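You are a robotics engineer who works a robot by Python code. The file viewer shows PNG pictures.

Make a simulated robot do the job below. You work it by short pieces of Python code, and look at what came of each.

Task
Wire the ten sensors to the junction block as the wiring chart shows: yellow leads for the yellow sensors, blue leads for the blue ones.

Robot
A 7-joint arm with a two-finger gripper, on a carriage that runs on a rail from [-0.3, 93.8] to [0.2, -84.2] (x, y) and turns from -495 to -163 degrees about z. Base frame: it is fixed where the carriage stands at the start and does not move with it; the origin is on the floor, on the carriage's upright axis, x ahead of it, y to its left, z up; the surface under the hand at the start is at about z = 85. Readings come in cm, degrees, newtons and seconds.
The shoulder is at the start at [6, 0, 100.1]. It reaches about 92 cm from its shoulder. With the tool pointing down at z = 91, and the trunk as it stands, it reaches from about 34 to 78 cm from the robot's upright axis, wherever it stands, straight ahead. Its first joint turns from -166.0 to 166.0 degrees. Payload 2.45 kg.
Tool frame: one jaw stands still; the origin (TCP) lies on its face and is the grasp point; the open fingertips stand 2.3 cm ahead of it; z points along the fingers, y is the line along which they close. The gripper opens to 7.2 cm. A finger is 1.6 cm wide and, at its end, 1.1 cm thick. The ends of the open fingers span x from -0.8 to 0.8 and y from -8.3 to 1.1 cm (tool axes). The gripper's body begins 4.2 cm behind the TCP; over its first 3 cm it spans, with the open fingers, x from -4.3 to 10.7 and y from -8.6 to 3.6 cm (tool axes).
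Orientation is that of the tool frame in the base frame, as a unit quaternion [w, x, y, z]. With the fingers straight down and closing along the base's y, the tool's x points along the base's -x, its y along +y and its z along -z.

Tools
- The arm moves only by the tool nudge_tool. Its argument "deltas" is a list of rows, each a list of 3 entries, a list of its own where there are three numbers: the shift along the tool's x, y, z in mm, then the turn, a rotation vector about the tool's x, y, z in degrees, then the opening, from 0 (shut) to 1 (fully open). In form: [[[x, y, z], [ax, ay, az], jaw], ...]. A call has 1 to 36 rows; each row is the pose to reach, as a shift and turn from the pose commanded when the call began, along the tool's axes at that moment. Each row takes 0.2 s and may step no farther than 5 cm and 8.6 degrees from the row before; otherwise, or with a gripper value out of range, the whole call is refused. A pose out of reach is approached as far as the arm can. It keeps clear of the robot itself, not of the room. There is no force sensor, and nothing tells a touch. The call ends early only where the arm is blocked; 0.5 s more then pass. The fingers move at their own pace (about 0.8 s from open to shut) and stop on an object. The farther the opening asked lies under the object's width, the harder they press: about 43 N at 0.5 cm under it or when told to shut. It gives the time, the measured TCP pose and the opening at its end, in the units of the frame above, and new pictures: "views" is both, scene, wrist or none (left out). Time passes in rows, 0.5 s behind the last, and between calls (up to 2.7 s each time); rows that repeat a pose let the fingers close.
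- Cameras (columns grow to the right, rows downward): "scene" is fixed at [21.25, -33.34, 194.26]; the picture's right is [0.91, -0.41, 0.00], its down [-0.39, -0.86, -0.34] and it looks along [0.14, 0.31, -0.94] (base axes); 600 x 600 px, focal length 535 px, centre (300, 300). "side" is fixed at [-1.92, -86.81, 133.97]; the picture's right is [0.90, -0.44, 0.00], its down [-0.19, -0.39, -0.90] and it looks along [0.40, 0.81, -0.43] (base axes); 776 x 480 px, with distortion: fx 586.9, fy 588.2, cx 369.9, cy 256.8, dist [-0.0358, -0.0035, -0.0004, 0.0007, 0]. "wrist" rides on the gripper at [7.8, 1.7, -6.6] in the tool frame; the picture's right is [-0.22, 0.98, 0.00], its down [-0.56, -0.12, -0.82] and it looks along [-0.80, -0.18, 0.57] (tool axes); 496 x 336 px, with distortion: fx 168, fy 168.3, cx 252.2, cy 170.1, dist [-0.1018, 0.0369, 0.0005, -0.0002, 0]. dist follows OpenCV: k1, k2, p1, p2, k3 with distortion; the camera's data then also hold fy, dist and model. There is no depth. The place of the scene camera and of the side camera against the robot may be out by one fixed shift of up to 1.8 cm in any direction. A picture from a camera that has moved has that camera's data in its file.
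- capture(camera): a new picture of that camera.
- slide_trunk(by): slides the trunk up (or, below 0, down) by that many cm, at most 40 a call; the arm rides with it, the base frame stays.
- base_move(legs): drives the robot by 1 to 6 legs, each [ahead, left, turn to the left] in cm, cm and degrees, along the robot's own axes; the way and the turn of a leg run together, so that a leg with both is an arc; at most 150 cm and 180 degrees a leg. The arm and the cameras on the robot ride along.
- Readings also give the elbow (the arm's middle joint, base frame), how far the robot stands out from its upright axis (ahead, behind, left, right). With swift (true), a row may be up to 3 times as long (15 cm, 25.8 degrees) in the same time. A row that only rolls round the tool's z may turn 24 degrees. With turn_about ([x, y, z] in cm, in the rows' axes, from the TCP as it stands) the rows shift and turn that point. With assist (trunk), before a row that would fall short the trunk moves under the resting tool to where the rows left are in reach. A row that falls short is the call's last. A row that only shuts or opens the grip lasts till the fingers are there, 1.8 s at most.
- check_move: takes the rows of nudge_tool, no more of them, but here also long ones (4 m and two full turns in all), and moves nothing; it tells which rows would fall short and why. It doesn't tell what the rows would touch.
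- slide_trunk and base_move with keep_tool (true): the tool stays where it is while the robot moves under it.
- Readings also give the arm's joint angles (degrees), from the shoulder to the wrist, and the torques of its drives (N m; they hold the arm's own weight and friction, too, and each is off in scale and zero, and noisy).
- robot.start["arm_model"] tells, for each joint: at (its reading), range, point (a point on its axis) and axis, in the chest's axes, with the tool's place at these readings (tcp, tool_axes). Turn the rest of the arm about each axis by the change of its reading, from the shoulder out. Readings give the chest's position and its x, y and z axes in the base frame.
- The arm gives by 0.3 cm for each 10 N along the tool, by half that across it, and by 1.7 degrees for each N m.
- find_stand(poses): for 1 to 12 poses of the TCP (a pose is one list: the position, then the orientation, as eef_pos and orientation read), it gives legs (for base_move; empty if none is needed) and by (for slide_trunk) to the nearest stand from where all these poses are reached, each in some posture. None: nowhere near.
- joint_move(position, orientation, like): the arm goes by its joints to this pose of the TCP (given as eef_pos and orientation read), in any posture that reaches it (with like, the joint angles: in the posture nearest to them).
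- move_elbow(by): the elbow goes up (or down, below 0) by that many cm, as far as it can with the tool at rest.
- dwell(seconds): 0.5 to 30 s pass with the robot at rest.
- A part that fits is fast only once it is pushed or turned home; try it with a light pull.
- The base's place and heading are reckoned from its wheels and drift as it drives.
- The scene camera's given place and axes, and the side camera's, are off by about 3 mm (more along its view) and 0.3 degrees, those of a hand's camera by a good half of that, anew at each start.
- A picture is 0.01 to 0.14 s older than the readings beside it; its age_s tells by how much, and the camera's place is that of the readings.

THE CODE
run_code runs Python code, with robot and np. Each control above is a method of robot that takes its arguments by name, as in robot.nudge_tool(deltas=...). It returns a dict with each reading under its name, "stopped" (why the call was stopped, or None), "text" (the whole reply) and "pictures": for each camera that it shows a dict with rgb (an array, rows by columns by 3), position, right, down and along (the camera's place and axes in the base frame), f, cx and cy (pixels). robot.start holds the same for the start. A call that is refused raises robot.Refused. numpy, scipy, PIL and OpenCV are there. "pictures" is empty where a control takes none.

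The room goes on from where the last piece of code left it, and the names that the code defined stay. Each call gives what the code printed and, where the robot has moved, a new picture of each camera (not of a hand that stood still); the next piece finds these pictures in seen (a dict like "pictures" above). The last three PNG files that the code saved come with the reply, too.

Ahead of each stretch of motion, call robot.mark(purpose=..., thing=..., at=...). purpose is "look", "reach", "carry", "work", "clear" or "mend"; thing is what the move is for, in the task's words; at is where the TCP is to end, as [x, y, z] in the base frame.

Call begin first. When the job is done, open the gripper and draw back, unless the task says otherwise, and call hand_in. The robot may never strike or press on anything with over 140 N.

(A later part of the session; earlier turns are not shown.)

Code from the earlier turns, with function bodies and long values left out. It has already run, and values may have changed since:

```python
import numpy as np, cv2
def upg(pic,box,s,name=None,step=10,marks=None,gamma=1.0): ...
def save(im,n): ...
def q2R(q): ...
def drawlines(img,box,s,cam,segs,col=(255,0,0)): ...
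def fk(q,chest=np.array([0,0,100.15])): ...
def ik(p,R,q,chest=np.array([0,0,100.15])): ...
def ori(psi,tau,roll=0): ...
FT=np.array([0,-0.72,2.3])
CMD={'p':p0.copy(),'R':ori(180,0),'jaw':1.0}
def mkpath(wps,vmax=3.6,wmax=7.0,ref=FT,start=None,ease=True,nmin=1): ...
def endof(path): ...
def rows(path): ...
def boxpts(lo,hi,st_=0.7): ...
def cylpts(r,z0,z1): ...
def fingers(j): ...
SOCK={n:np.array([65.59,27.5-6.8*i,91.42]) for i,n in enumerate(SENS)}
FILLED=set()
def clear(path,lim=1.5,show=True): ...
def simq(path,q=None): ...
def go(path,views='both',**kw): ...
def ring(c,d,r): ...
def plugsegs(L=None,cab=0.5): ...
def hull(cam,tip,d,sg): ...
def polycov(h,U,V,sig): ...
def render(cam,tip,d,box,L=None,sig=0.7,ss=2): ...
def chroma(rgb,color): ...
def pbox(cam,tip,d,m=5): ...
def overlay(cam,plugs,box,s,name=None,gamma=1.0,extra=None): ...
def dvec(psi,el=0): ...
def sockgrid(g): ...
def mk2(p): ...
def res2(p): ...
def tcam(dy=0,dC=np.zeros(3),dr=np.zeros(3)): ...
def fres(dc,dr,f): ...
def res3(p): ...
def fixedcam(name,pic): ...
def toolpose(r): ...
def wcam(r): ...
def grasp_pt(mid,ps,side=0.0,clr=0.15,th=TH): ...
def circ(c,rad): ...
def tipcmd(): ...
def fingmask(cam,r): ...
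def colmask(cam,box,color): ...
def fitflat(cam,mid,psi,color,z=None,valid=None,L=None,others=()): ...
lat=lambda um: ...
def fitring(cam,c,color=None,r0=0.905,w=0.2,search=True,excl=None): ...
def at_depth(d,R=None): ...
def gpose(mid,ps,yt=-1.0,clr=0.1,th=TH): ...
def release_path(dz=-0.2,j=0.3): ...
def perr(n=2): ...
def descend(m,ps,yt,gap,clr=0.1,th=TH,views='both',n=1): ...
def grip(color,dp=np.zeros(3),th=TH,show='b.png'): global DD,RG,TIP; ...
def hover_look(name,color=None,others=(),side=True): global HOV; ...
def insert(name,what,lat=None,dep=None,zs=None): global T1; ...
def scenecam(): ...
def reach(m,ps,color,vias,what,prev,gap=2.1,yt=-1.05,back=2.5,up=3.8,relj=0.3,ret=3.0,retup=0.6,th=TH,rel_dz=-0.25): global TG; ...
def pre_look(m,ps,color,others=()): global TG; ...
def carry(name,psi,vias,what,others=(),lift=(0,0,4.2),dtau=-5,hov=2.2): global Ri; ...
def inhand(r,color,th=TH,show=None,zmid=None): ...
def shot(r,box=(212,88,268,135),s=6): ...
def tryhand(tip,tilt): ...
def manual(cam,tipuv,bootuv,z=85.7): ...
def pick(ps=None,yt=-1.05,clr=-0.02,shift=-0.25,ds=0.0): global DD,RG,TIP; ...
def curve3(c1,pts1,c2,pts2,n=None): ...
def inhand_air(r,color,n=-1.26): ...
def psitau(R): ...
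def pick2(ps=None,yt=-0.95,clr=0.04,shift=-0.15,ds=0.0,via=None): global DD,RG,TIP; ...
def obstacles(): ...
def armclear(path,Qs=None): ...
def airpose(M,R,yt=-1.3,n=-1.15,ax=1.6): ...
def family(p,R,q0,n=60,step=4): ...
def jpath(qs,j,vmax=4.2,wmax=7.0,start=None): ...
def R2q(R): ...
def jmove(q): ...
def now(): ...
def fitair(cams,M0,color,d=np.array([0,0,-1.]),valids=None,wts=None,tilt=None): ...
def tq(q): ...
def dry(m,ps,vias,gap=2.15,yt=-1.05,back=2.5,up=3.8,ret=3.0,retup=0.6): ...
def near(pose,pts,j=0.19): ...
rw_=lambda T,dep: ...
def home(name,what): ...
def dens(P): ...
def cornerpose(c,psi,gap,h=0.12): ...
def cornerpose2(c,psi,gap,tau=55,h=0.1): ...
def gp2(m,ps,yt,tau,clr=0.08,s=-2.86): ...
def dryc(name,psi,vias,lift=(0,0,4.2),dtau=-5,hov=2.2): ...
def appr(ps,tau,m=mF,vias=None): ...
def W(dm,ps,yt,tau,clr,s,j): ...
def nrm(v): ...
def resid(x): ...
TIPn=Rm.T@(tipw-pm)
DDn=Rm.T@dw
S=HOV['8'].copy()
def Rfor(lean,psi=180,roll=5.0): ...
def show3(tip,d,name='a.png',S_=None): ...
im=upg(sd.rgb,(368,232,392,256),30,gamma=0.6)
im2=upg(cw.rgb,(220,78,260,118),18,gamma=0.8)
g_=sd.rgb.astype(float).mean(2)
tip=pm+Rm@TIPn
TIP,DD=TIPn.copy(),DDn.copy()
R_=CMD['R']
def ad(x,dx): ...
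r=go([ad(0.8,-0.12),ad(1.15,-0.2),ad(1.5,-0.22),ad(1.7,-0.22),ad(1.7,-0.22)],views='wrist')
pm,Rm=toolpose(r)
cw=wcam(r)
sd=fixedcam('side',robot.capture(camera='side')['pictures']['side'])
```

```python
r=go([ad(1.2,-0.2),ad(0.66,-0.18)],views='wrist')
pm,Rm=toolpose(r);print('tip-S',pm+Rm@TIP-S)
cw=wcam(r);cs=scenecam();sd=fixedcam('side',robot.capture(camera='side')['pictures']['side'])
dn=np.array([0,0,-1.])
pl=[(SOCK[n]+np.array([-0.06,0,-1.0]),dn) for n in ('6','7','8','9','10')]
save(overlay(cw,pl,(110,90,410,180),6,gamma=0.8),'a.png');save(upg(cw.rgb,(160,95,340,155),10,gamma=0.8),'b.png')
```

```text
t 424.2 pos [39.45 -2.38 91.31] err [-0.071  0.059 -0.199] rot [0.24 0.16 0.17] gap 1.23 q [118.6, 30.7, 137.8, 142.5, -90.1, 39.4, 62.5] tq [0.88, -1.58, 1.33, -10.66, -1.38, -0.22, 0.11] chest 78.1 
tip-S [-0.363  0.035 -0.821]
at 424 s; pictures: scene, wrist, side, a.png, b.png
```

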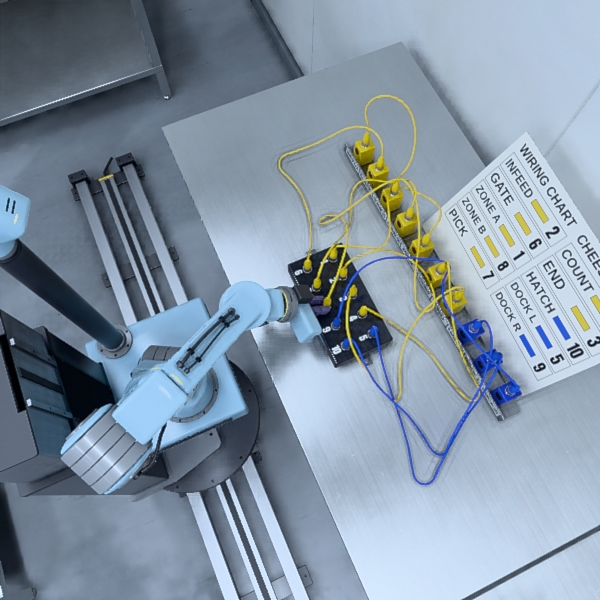

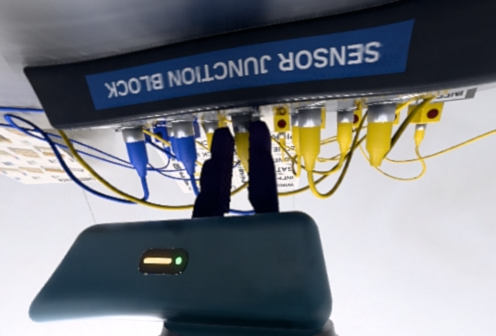

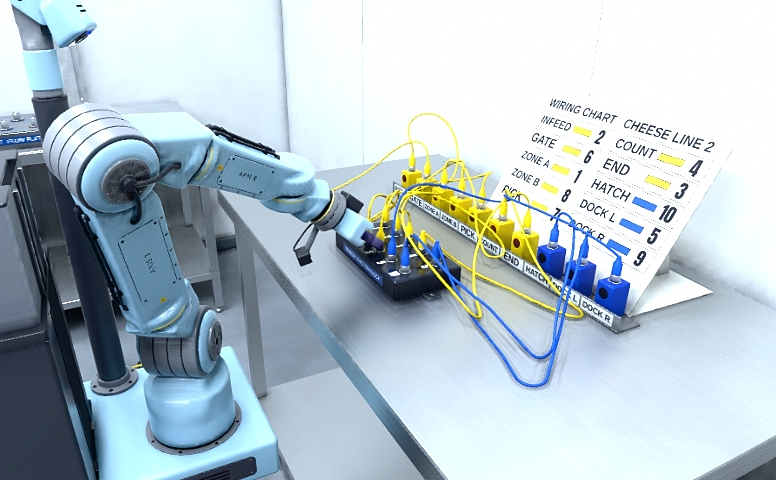

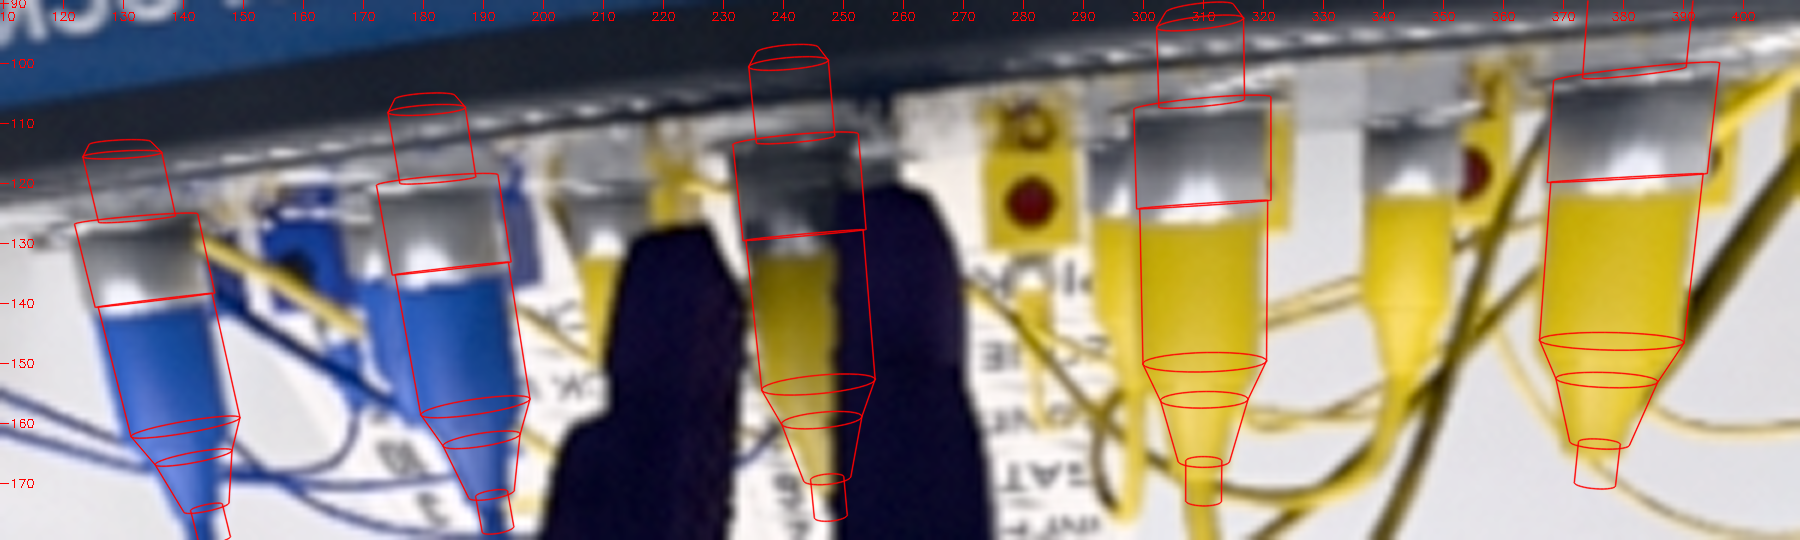

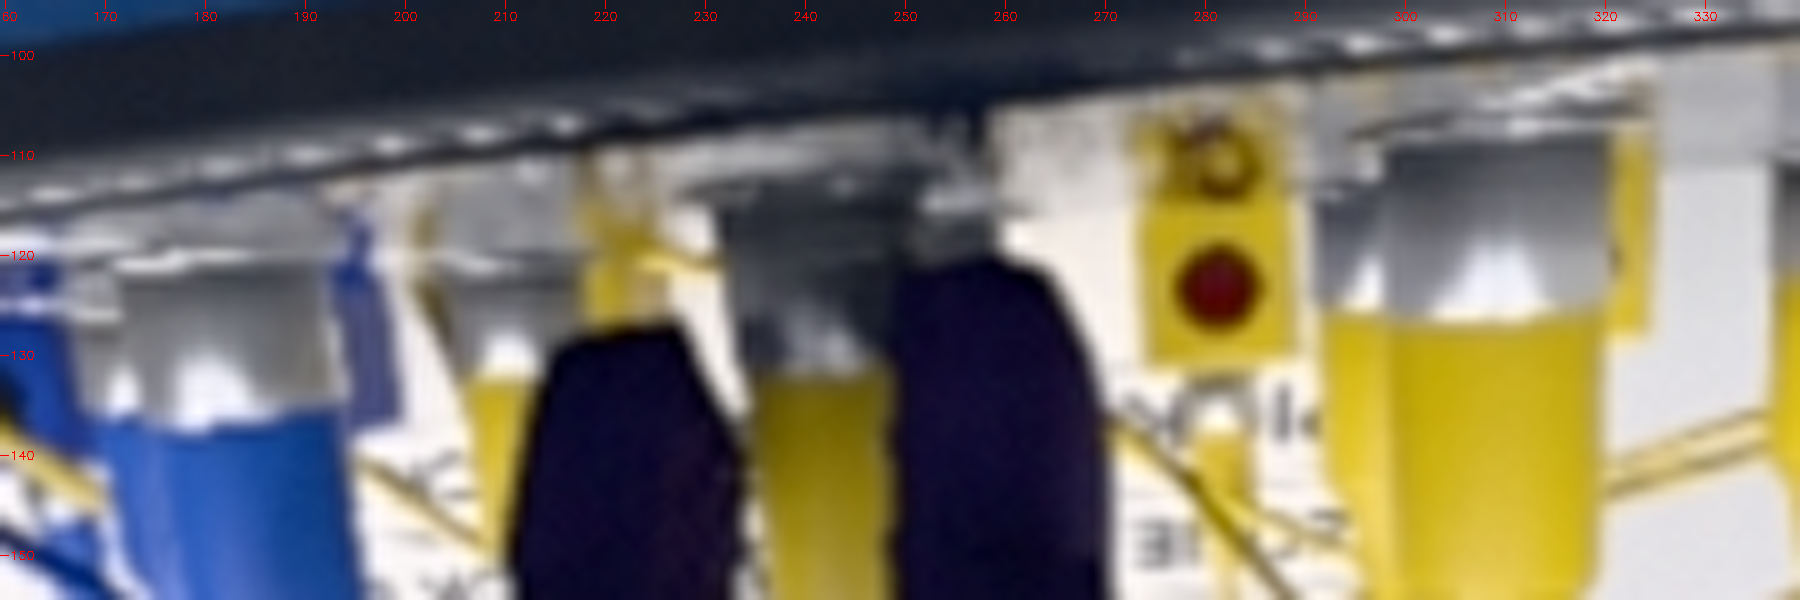

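```python
FILLED.add('8')
rel=release_path(-0.2,0.3);e0=endof(rel);f0=e0['p']+e0['R']@FT
Rmid=Rfor(44,roll=3.0)
a=mkpath([(f0+np.array([-2.2,0,1.9]),Rmid,0.3),((36.3,-2.4,97),ori(180,-30),0.3),((35,-2,106),ori(180,-18),1.0)],start=e0)
o=clear(rel+a,2.0);Q=simq(rel+a);print(Q.max(0).round(0),Q[-1].round(0));t=robot.check_move(deltas=rows(rel+a))['text'];print(t)
for p,R,j in a: print((p+R@FT).round(1),round(j,2))
o2=clear(a[2:],2.0)
assert 'every row' in t and all(v[0]>0.3 for v in o2.values())
robot.mark(purpose='clear',thing='yellow lead of ZONE B in port 8',at=[float(v) for v in a[-1][0]])
go(rel,views='none');r=go(a)
cw=wcam(r);cs=scenecam();sd=fixedcam('side',robot.capture(camera='side')['pictures']['side'])
save(upg(cs.rgb,(270,85,550,495),3),'a.png');save(upg(sd.rgb,(320,105,660,395),5),'b.png')
```

```text
rows 11 near: {('fing', 'block'): (0.4, 2), ('fing', 'plug_9'): (1.24, 1), ('fing', 'plug_7'): (1.39, 2), ('fing', 'plug_8'): (-0.2, 0)}
[119.  36. 145. 143. -57. 104.  64.] [115.  28. 145. 101. -57. 104.  -3.]
every row is in reach
[40.6 -2.9 90.3] 0.3
[39.1 -2.9 91.7] 0.3
[37.6 -2.8 93.8] 0.3
[36.5 -2.5 96.4] 0.3
[35.7 -2.2 99.6] 0.4
[ 35.2  -2.1 102.8] 0.68
[ 35.   -2.  105.1] 0.91
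[ 35.  -2. 106.] 1.0
rows 6 near: {}
t 425.1 pos [39.52 -2.03 91.36] err [-0.001  0.06   0.081] rot [-0.02 -0.35  0.2 ] gap 2.16 q [118.6, 30.3, 138.1, 142.8, -91.5, 39.3, 64.2] tq [-0.5, -3.1, 2.01, -7.55, -0.51, -0.43, 0.19] chest 78.15 
t 427.1 pos [ 34.3   -1.34 108.34] err [ 0.011 -0.06   0.153] rot [0.06 0.05 0.36] gap 7.15 q [113.2, 28.5, 144.0, 101.4, -58.5, 104.4, -3.0] tq [0.3, -2.66, 1.03, -7.04, -0.48, -0.59, 0.3] chest 78.15
at 427 s; pictures: scene, wrist, side, a.png, b.png
```

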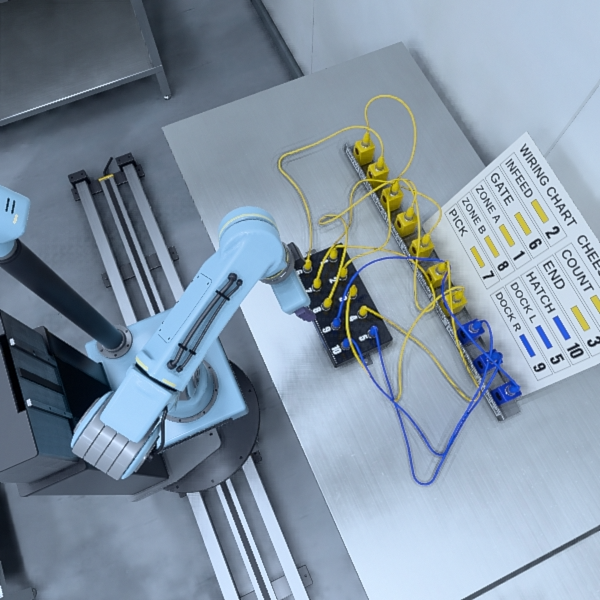

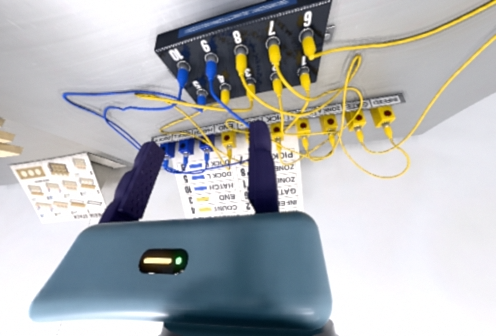

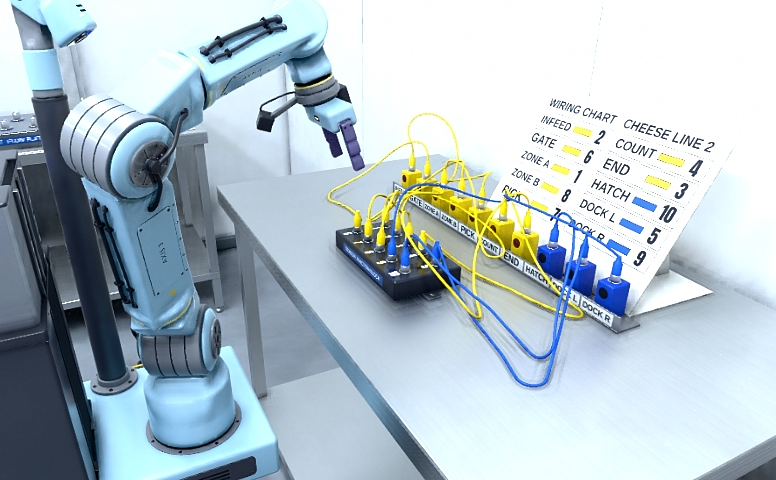

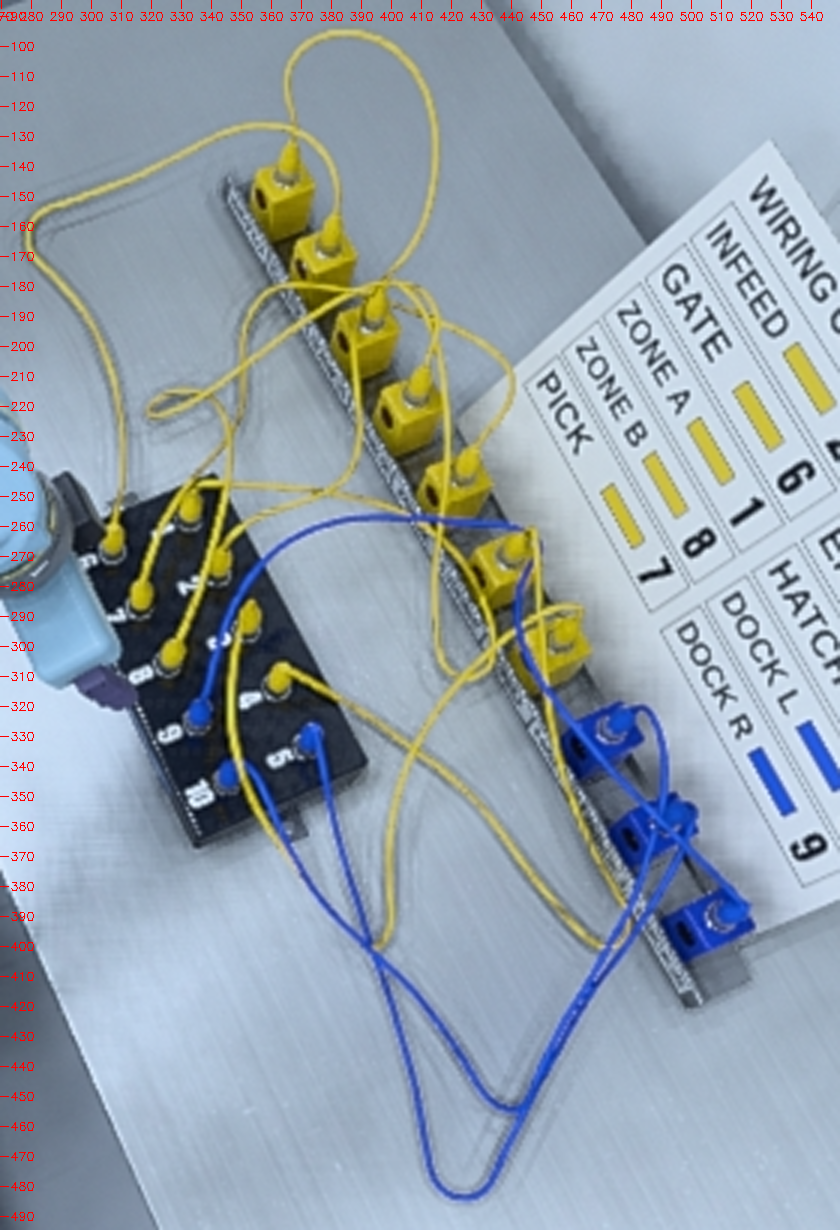

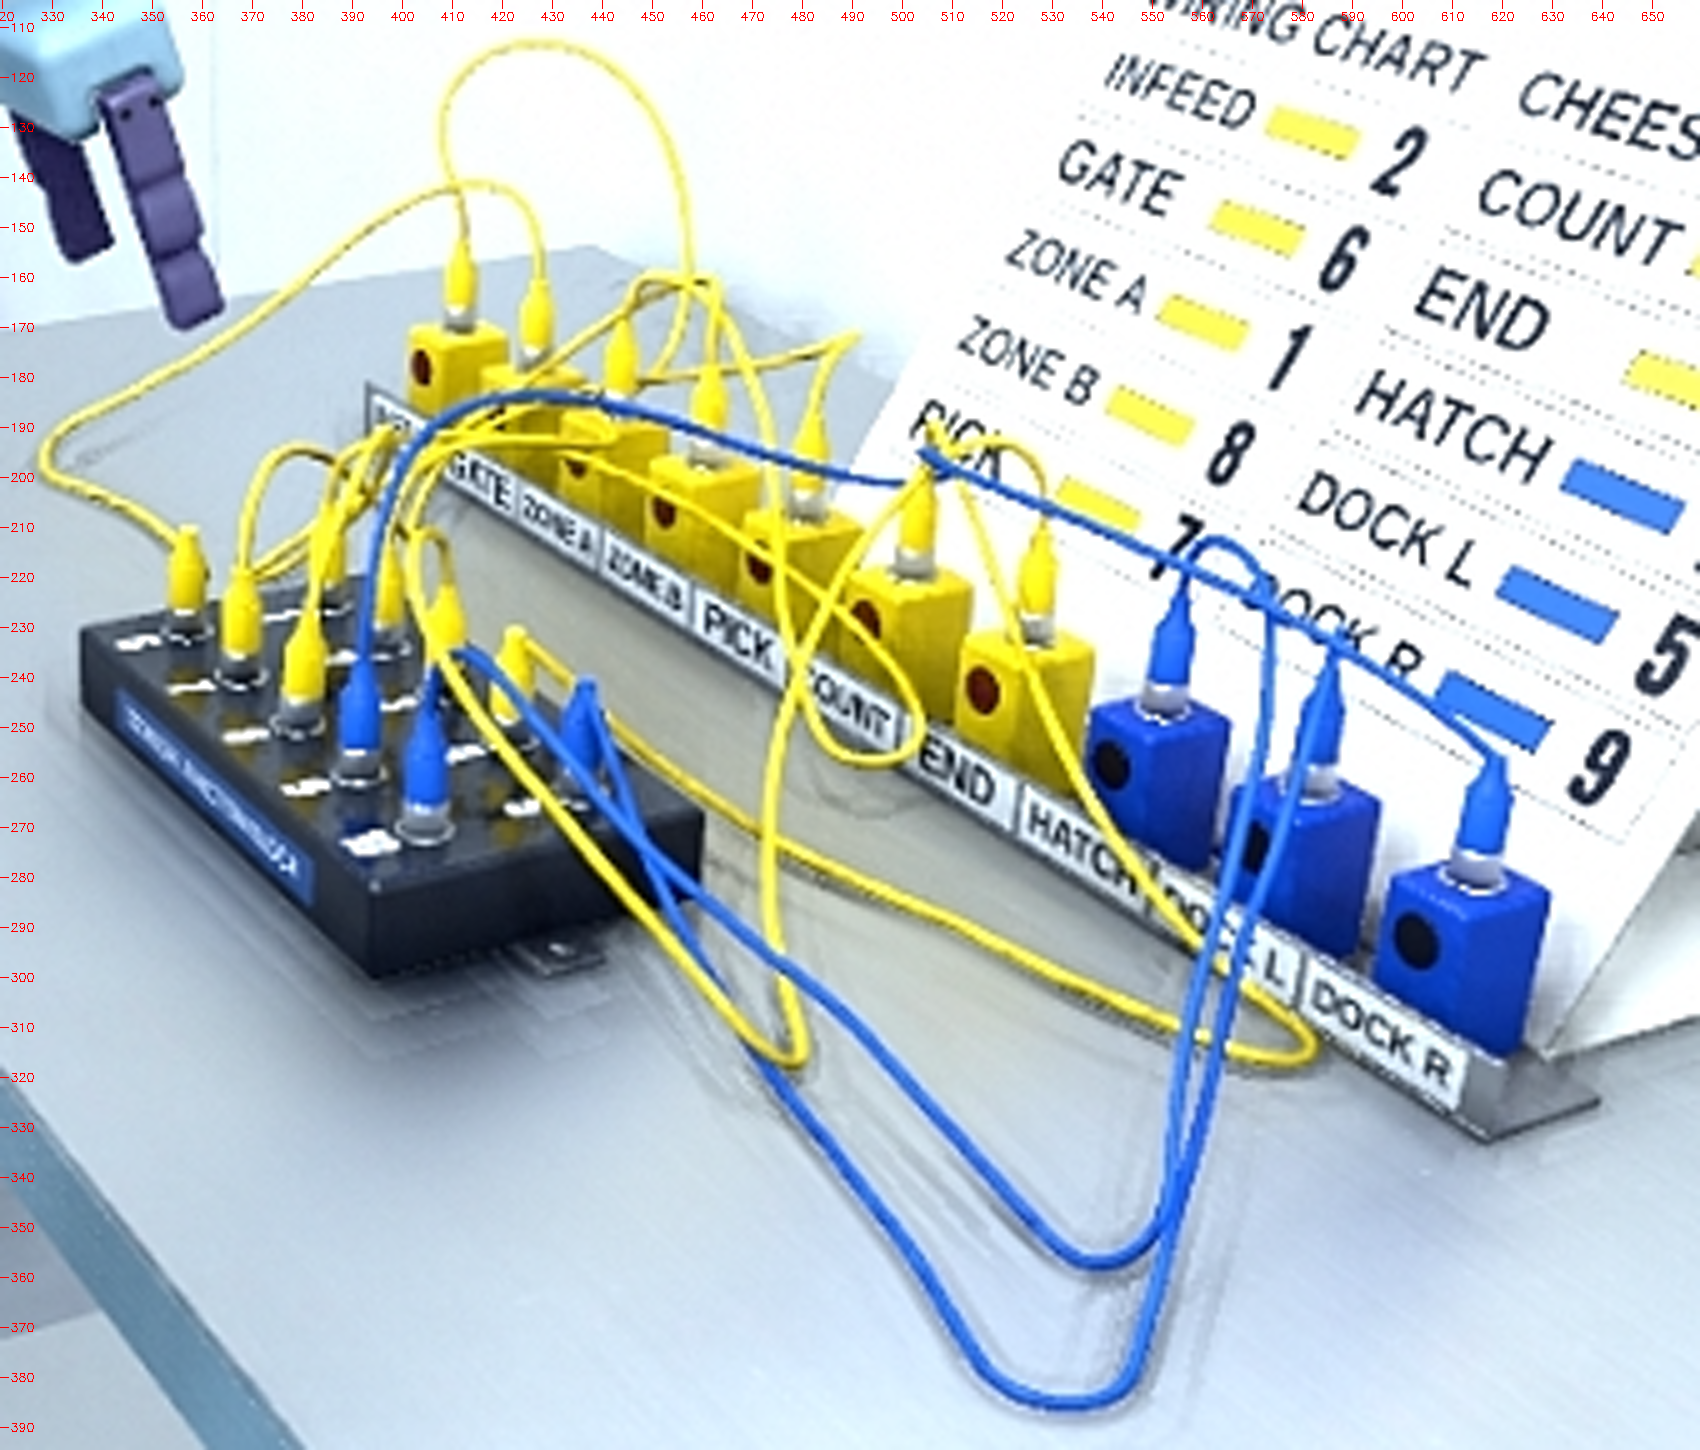

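```python
tiles=[];tiles2=[]
names=['INFEED','GATE','ZONE A','ZONE B','PICK','COUNT','END','HATCH','DOCK L','DOCK R']+[str(i) for i in range(1,11)]
for n in names:
    tip=SOCK[n]+np.array([-0.08,0,-0.9]);u=sd.proj(SOCK[n]).round().astype(int);bx=(u[0]-9,u[1]-30,u[0]+9,u[1]+7)
    im=cv2.resize(sd.rgb[bx[1]:bx[3],bx[0]:bx[2]],None,fx=10,fy=10,interpolation=cv2.INTER_CUBIC).copy()
    for s_,rr in ((2.1,0.72),(5.1,0.3)):
        pts=sd.proj(ring(tip-dn*s_,dn,rr));cv2.polylines(im,[((pts-np.array(bx[:2])+0.5)*160-8).astype(np.int32)],True,(255,0,0),1,cv2.LINE_AA,4)
    cv2.putText(im,n,(4,18),0,0.6,(255,0,255),2);tiles.append(im)
save(np.vstack([np.hstack(tiles[:10]),np.hstack(tiles[10:])]),'a.png')
save(cv2.resize(cw.rgb[0:200,130:430][::-1,::-1],None,fx=5,fy=5,interpolation=cv2.INTER_CUBIC),'b.png')
c0_=fixedcam('scene',robot.start['pictures']['scene'])
save(np.hstack([cv2.resize(c.rgb[30:600,150:600],None,fx=1.8,fy=1.8,interpolation=cv2.INTER_CUBIC) for c in (c0_,cs)]),'c.png')
```

```text
at 427 s; pictures: a.png, b.png, c.png
```

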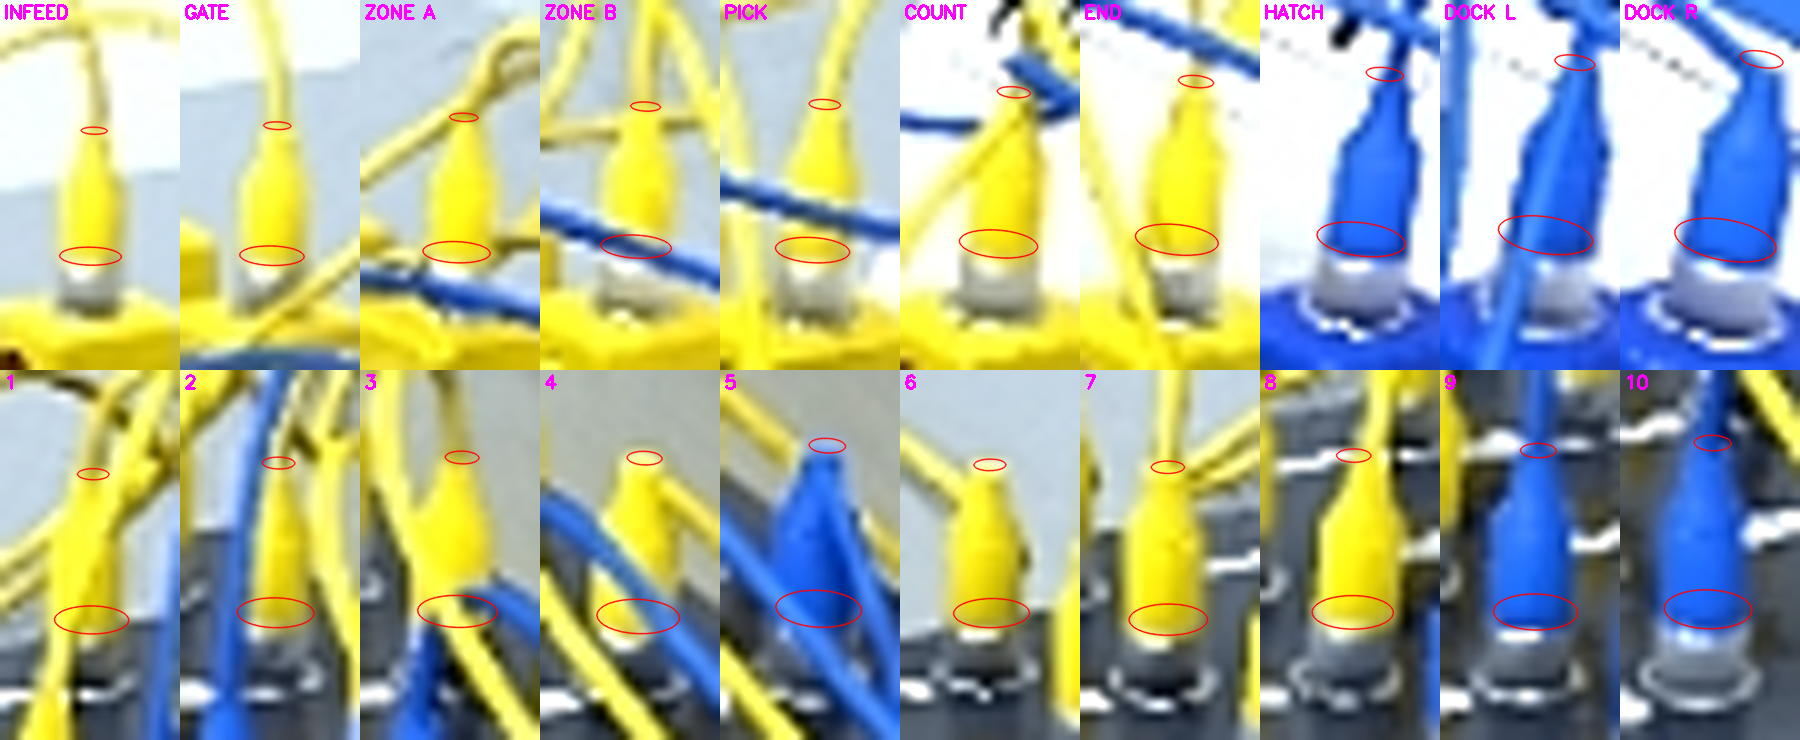

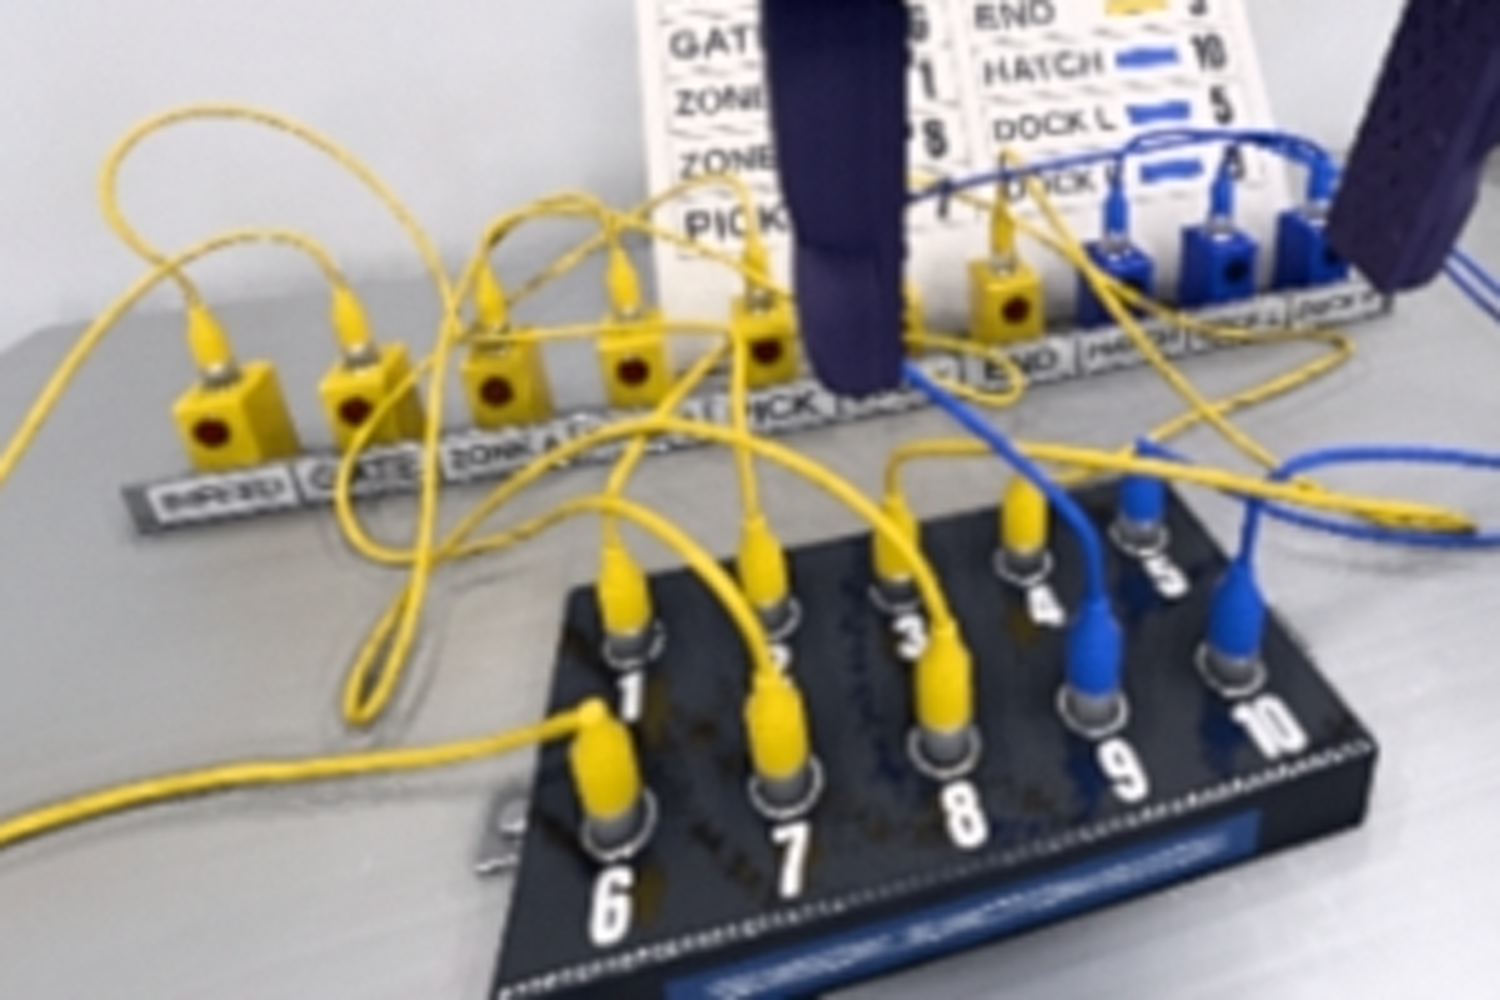

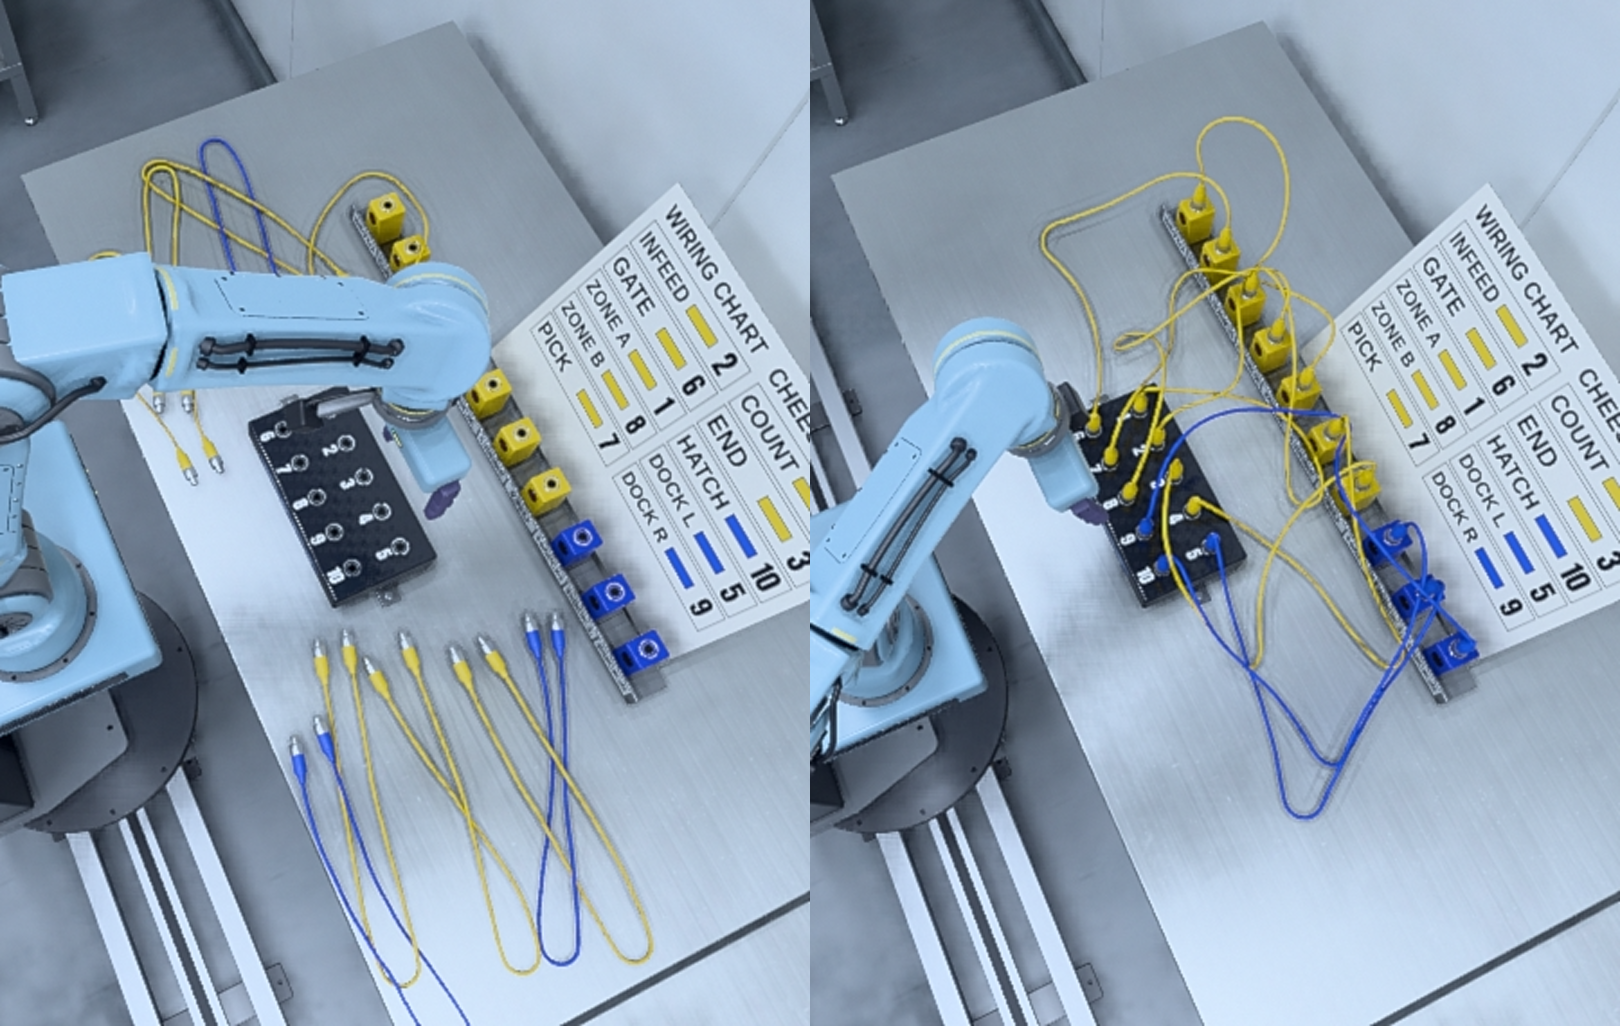

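Request:
hand_in()

```text
Handed in.
```

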